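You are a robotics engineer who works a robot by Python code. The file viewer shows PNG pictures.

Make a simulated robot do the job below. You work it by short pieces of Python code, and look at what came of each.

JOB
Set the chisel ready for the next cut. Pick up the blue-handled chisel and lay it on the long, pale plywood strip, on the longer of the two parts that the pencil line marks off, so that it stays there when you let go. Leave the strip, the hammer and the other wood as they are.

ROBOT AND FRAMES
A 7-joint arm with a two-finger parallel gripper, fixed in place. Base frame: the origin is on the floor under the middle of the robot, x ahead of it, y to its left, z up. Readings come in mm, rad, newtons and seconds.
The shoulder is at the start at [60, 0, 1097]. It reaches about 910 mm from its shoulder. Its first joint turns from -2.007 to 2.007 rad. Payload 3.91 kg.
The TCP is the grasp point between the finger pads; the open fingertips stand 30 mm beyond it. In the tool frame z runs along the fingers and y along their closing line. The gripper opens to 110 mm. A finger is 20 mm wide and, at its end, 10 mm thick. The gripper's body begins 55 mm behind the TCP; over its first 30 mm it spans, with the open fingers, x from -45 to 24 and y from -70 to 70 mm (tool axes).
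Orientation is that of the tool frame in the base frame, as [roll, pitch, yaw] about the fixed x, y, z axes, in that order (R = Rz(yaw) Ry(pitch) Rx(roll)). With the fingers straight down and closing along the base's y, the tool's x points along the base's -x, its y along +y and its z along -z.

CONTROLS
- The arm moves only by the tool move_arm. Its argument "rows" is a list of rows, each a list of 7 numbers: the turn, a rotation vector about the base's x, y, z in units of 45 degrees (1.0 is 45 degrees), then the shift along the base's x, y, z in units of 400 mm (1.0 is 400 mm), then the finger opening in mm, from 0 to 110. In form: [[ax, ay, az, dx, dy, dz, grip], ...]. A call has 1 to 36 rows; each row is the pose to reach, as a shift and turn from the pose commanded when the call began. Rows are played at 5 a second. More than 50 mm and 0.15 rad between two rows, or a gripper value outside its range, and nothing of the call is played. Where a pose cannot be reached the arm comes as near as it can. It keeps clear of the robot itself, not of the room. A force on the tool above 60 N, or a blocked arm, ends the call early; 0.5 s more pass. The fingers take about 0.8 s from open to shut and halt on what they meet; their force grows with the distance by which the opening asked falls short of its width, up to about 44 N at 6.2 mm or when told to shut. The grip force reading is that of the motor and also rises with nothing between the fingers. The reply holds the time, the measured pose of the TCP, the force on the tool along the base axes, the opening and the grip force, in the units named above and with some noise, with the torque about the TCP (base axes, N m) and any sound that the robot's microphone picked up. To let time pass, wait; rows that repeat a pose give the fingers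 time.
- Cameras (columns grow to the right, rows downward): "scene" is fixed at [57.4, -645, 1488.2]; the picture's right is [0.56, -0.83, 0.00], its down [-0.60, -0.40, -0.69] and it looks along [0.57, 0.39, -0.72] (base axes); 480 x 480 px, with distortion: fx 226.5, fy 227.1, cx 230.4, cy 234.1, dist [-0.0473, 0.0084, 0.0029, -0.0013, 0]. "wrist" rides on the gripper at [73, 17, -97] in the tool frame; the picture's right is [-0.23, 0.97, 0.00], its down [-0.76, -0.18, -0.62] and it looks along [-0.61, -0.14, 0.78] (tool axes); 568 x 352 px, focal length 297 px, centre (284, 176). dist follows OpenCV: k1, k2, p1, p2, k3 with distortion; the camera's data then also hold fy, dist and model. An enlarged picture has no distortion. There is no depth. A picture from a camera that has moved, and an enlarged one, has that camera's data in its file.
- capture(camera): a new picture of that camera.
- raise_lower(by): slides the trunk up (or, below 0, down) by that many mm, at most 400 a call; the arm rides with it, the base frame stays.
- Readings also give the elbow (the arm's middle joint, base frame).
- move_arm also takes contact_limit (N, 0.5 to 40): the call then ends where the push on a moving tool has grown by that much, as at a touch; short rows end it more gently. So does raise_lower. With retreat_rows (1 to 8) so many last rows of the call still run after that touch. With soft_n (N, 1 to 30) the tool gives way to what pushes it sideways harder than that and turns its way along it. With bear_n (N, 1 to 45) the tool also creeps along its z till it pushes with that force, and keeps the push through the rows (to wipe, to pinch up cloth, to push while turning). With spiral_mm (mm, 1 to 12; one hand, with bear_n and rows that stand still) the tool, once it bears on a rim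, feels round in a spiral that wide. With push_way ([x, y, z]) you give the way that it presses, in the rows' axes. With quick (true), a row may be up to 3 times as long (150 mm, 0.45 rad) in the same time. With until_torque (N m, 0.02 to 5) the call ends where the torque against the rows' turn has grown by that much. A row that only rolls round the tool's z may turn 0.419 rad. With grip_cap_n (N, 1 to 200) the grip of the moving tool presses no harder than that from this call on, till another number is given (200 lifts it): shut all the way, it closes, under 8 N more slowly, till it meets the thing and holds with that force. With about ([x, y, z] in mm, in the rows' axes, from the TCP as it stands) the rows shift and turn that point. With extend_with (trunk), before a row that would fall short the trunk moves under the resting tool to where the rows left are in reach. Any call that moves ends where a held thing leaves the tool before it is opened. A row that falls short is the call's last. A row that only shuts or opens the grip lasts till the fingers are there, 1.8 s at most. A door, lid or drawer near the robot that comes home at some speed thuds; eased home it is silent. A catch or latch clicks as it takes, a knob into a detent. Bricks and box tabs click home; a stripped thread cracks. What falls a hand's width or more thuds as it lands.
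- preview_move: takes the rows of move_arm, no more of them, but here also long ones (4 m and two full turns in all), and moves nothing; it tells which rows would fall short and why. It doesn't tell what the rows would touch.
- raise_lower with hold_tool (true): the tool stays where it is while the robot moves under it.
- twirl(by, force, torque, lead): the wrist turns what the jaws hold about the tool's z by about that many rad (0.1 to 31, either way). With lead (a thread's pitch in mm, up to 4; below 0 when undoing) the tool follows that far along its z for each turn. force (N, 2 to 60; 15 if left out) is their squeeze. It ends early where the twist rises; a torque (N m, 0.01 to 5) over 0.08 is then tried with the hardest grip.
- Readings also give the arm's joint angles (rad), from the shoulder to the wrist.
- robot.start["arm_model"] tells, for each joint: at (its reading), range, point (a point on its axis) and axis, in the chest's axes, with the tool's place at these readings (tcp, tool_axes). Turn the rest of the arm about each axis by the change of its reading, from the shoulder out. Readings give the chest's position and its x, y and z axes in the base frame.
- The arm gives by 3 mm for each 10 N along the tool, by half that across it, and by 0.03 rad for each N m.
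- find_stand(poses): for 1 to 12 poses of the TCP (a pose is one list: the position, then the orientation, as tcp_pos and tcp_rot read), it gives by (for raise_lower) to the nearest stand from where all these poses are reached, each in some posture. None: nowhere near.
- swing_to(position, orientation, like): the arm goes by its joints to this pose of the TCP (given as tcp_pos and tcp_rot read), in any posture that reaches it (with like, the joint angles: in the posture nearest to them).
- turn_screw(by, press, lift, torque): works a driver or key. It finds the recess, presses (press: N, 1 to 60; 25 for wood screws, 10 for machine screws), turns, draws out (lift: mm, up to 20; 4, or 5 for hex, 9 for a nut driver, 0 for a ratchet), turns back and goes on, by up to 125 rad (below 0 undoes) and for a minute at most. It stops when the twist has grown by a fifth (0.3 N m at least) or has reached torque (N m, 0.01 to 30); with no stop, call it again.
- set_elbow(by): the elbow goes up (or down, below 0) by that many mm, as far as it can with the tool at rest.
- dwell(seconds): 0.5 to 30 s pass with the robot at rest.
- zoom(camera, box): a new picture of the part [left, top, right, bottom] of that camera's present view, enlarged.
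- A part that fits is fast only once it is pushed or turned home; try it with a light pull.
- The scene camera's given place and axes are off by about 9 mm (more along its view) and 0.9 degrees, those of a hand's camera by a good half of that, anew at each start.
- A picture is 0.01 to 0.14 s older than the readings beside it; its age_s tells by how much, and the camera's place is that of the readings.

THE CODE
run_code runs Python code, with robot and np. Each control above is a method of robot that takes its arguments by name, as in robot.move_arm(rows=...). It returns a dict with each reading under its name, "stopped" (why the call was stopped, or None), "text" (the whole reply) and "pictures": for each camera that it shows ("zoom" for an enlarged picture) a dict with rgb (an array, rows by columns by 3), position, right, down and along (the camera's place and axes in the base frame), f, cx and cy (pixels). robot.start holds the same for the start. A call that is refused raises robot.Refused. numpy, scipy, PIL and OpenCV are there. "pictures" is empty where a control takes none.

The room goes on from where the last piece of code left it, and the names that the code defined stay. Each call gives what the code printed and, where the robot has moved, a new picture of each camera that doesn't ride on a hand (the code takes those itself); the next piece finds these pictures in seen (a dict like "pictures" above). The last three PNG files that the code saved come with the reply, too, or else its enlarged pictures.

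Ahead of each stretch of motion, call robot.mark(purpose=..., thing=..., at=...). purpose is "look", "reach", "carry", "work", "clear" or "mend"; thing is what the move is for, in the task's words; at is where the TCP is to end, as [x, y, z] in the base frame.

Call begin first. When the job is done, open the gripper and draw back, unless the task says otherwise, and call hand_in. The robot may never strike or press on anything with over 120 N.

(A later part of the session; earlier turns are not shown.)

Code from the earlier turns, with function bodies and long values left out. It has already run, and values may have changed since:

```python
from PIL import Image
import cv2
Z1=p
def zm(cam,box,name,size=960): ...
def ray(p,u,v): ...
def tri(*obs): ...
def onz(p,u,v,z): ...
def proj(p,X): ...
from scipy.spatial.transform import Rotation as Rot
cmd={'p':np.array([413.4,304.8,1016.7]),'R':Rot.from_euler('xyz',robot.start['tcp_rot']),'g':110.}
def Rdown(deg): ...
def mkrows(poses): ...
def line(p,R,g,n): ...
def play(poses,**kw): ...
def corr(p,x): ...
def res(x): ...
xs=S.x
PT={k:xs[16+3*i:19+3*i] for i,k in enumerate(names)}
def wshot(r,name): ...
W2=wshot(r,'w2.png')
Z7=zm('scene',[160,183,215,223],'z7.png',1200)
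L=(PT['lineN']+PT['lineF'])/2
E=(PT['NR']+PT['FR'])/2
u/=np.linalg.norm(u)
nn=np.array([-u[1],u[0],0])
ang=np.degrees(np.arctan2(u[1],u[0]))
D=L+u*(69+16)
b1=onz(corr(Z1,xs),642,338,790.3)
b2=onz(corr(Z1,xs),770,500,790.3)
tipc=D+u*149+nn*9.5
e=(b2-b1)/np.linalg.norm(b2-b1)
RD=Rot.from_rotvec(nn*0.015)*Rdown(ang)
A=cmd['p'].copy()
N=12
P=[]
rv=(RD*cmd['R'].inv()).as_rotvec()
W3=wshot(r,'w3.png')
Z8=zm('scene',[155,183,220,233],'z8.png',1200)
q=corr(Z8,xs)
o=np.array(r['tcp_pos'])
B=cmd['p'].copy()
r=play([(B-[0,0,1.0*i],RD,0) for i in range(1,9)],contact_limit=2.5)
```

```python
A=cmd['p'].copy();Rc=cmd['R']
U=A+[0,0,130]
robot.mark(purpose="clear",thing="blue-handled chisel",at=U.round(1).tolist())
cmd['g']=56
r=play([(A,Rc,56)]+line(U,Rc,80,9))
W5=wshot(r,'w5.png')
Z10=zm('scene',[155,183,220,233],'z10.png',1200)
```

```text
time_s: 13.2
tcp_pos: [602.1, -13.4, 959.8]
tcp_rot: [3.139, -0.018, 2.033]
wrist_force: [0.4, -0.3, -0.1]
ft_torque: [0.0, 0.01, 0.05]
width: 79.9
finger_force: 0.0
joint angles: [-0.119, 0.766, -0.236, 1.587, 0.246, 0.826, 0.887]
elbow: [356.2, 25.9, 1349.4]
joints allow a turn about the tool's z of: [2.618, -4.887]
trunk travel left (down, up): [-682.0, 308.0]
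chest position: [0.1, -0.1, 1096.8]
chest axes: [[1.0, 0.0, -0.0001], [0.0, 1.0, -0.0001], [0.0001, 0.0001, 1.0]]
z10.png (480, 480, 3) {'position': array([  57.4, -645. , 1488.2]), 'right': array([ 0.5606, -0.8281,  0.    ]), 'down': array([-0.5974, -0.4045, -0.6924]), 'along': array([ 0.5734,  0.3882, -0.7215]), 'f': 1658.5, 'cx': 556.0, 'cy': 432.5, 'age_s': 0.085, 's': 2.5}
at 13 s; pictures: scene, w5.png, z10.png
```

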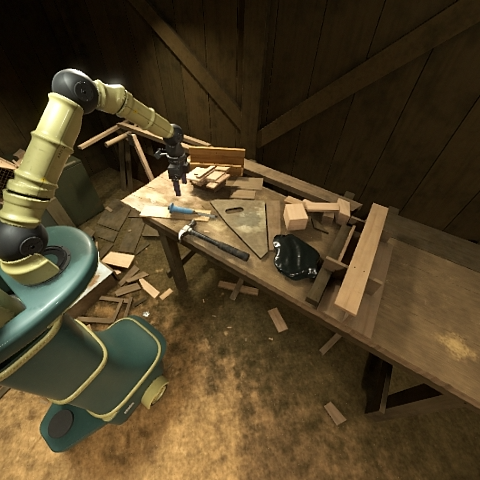

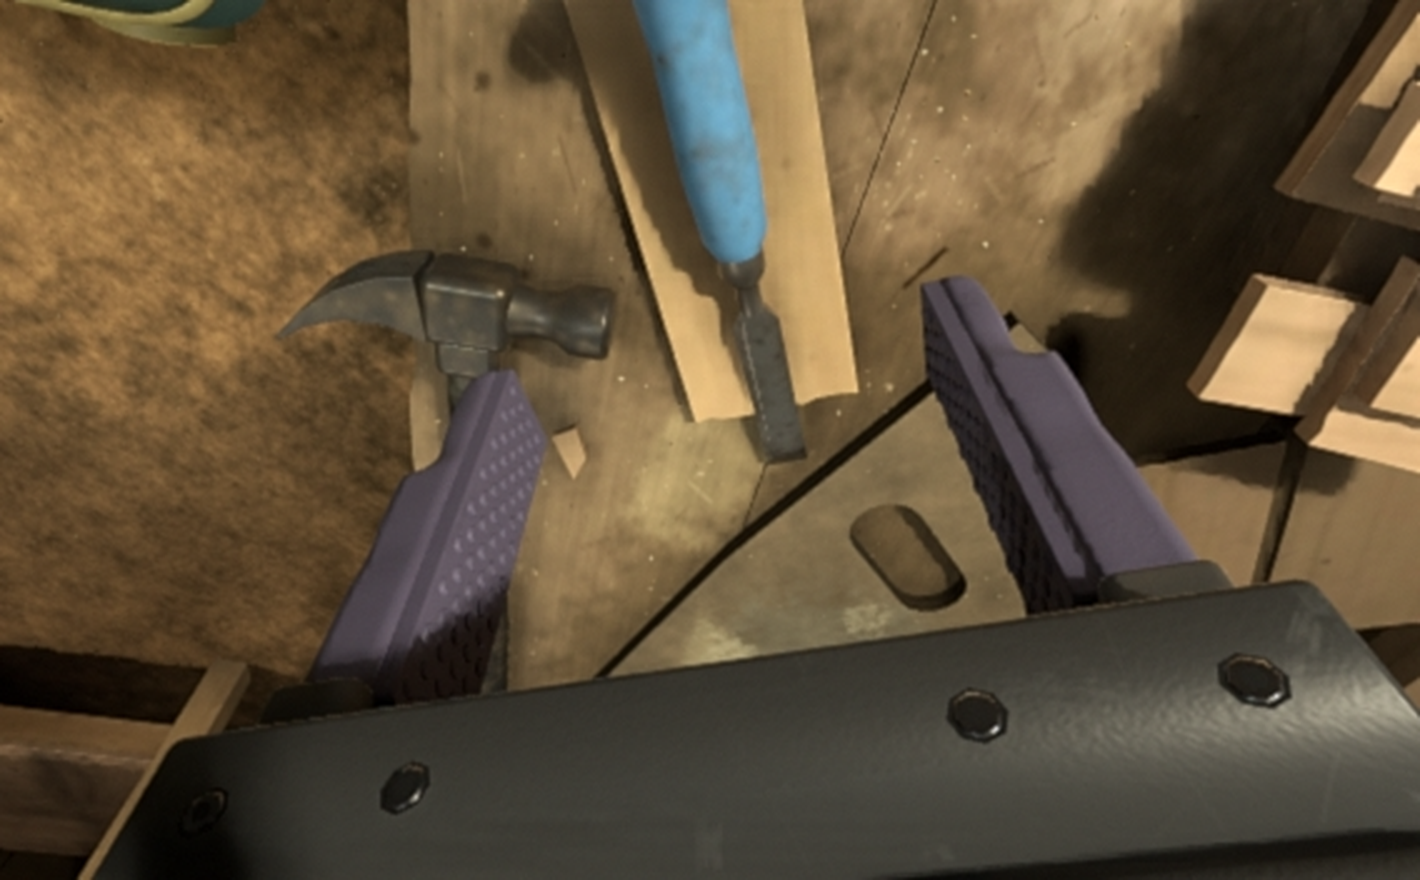

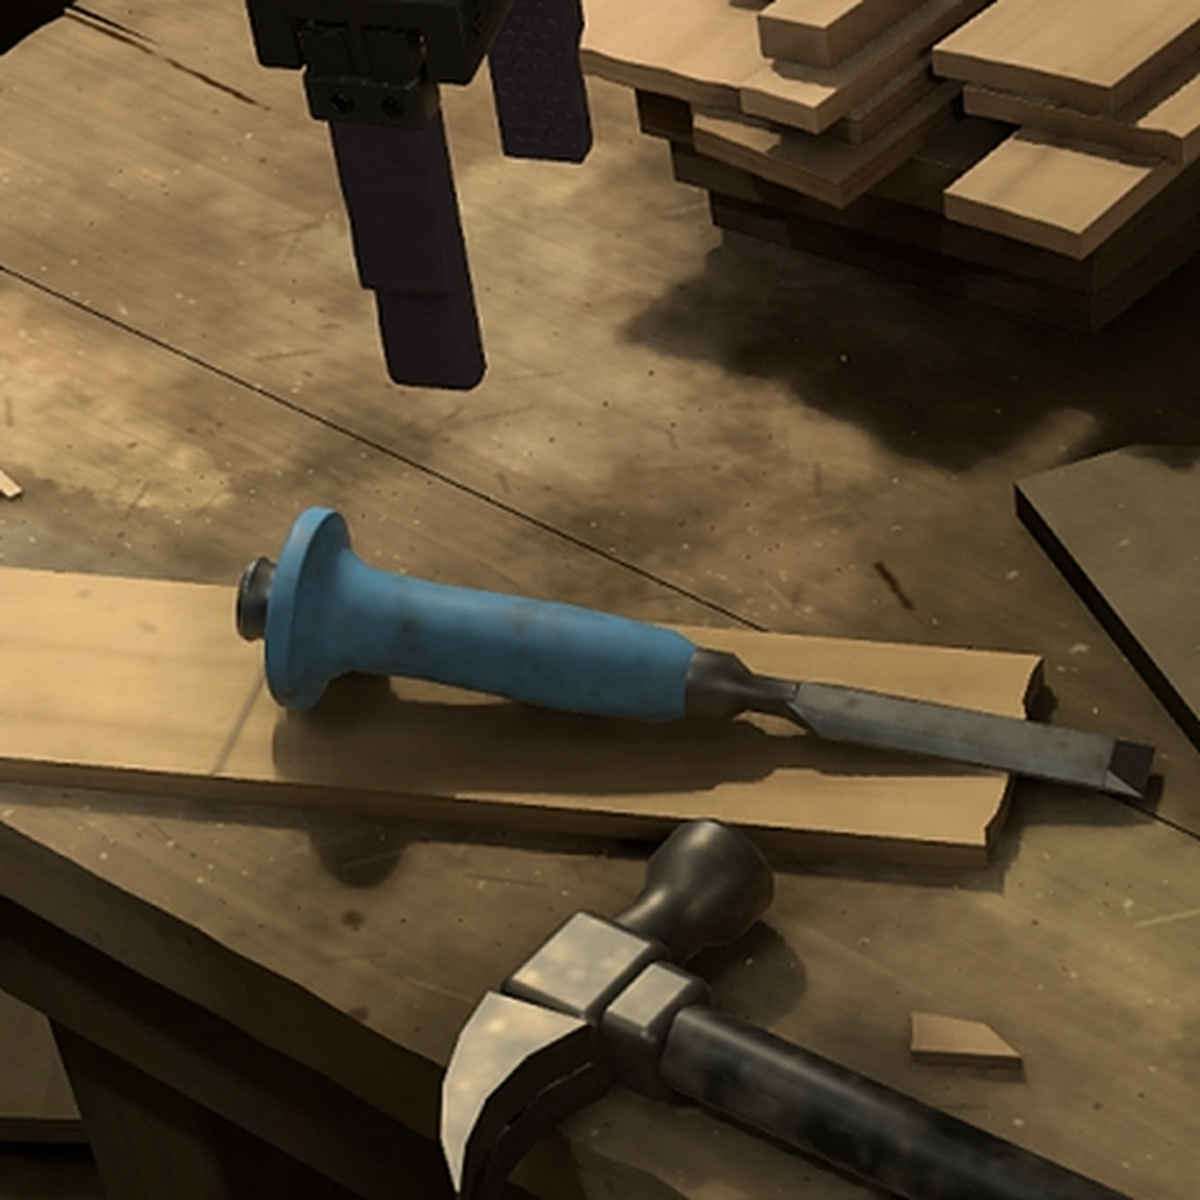

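```python
Z11=zm('scene',[130,160,250,280],'z11.png',960)
a=cv2.cvtColor(Z1['rgb'],cv2.COLOR_RGB2GRAY);b=cv2.cvtColor(Z11['rgb'],cv2.COLOR_RGB2GRAY)
Image.fromarray(np.dstack([a,b,b])).resize((960,960),Image.LANCZOS).save('cmp.png')
X,e=tri((corr(Z10,xs),1154,747),(corr(W5,xs),807,457));print('tip',X,e,'along',(X-L)@u)
```

```text
z11.png (480, 480, 3) {'position': array([  57.4, -645. , 1488.2]), 'right': array([ 0.5606, -0.8281,  0.    ]), 'down': array([-0.5974, -0.4045, -0.6924]), 'along': array([ 0.5734,  0.3882, -0.7215]), 'f': 894.6, 'cx': 401.7, 'cy': 297.5, 'age_s': 0.085, 's': 2.0}
tip [ 676.7 -141.4  784.1] [0.6, 0.6] along 233.10463111477344
at 13 s; pictures: z11.png, cmp.png
```

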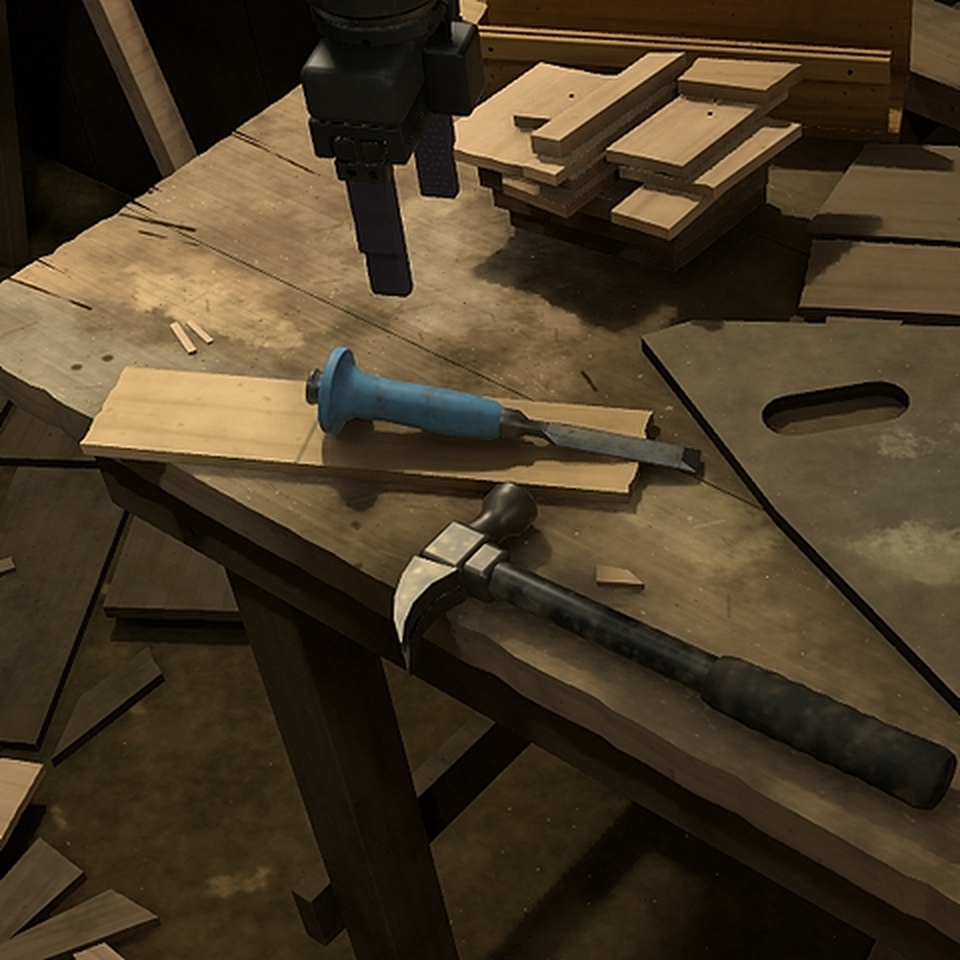

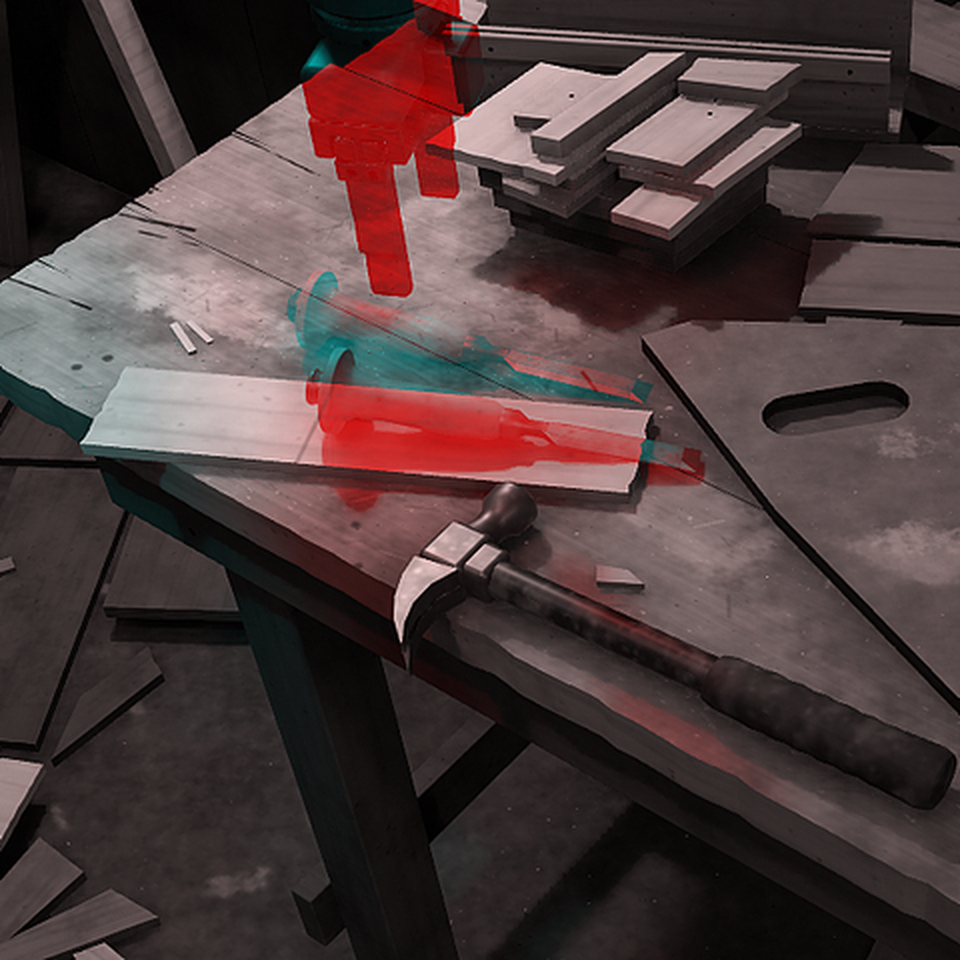

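Request:
hand_in()

```text
Handed in.
```

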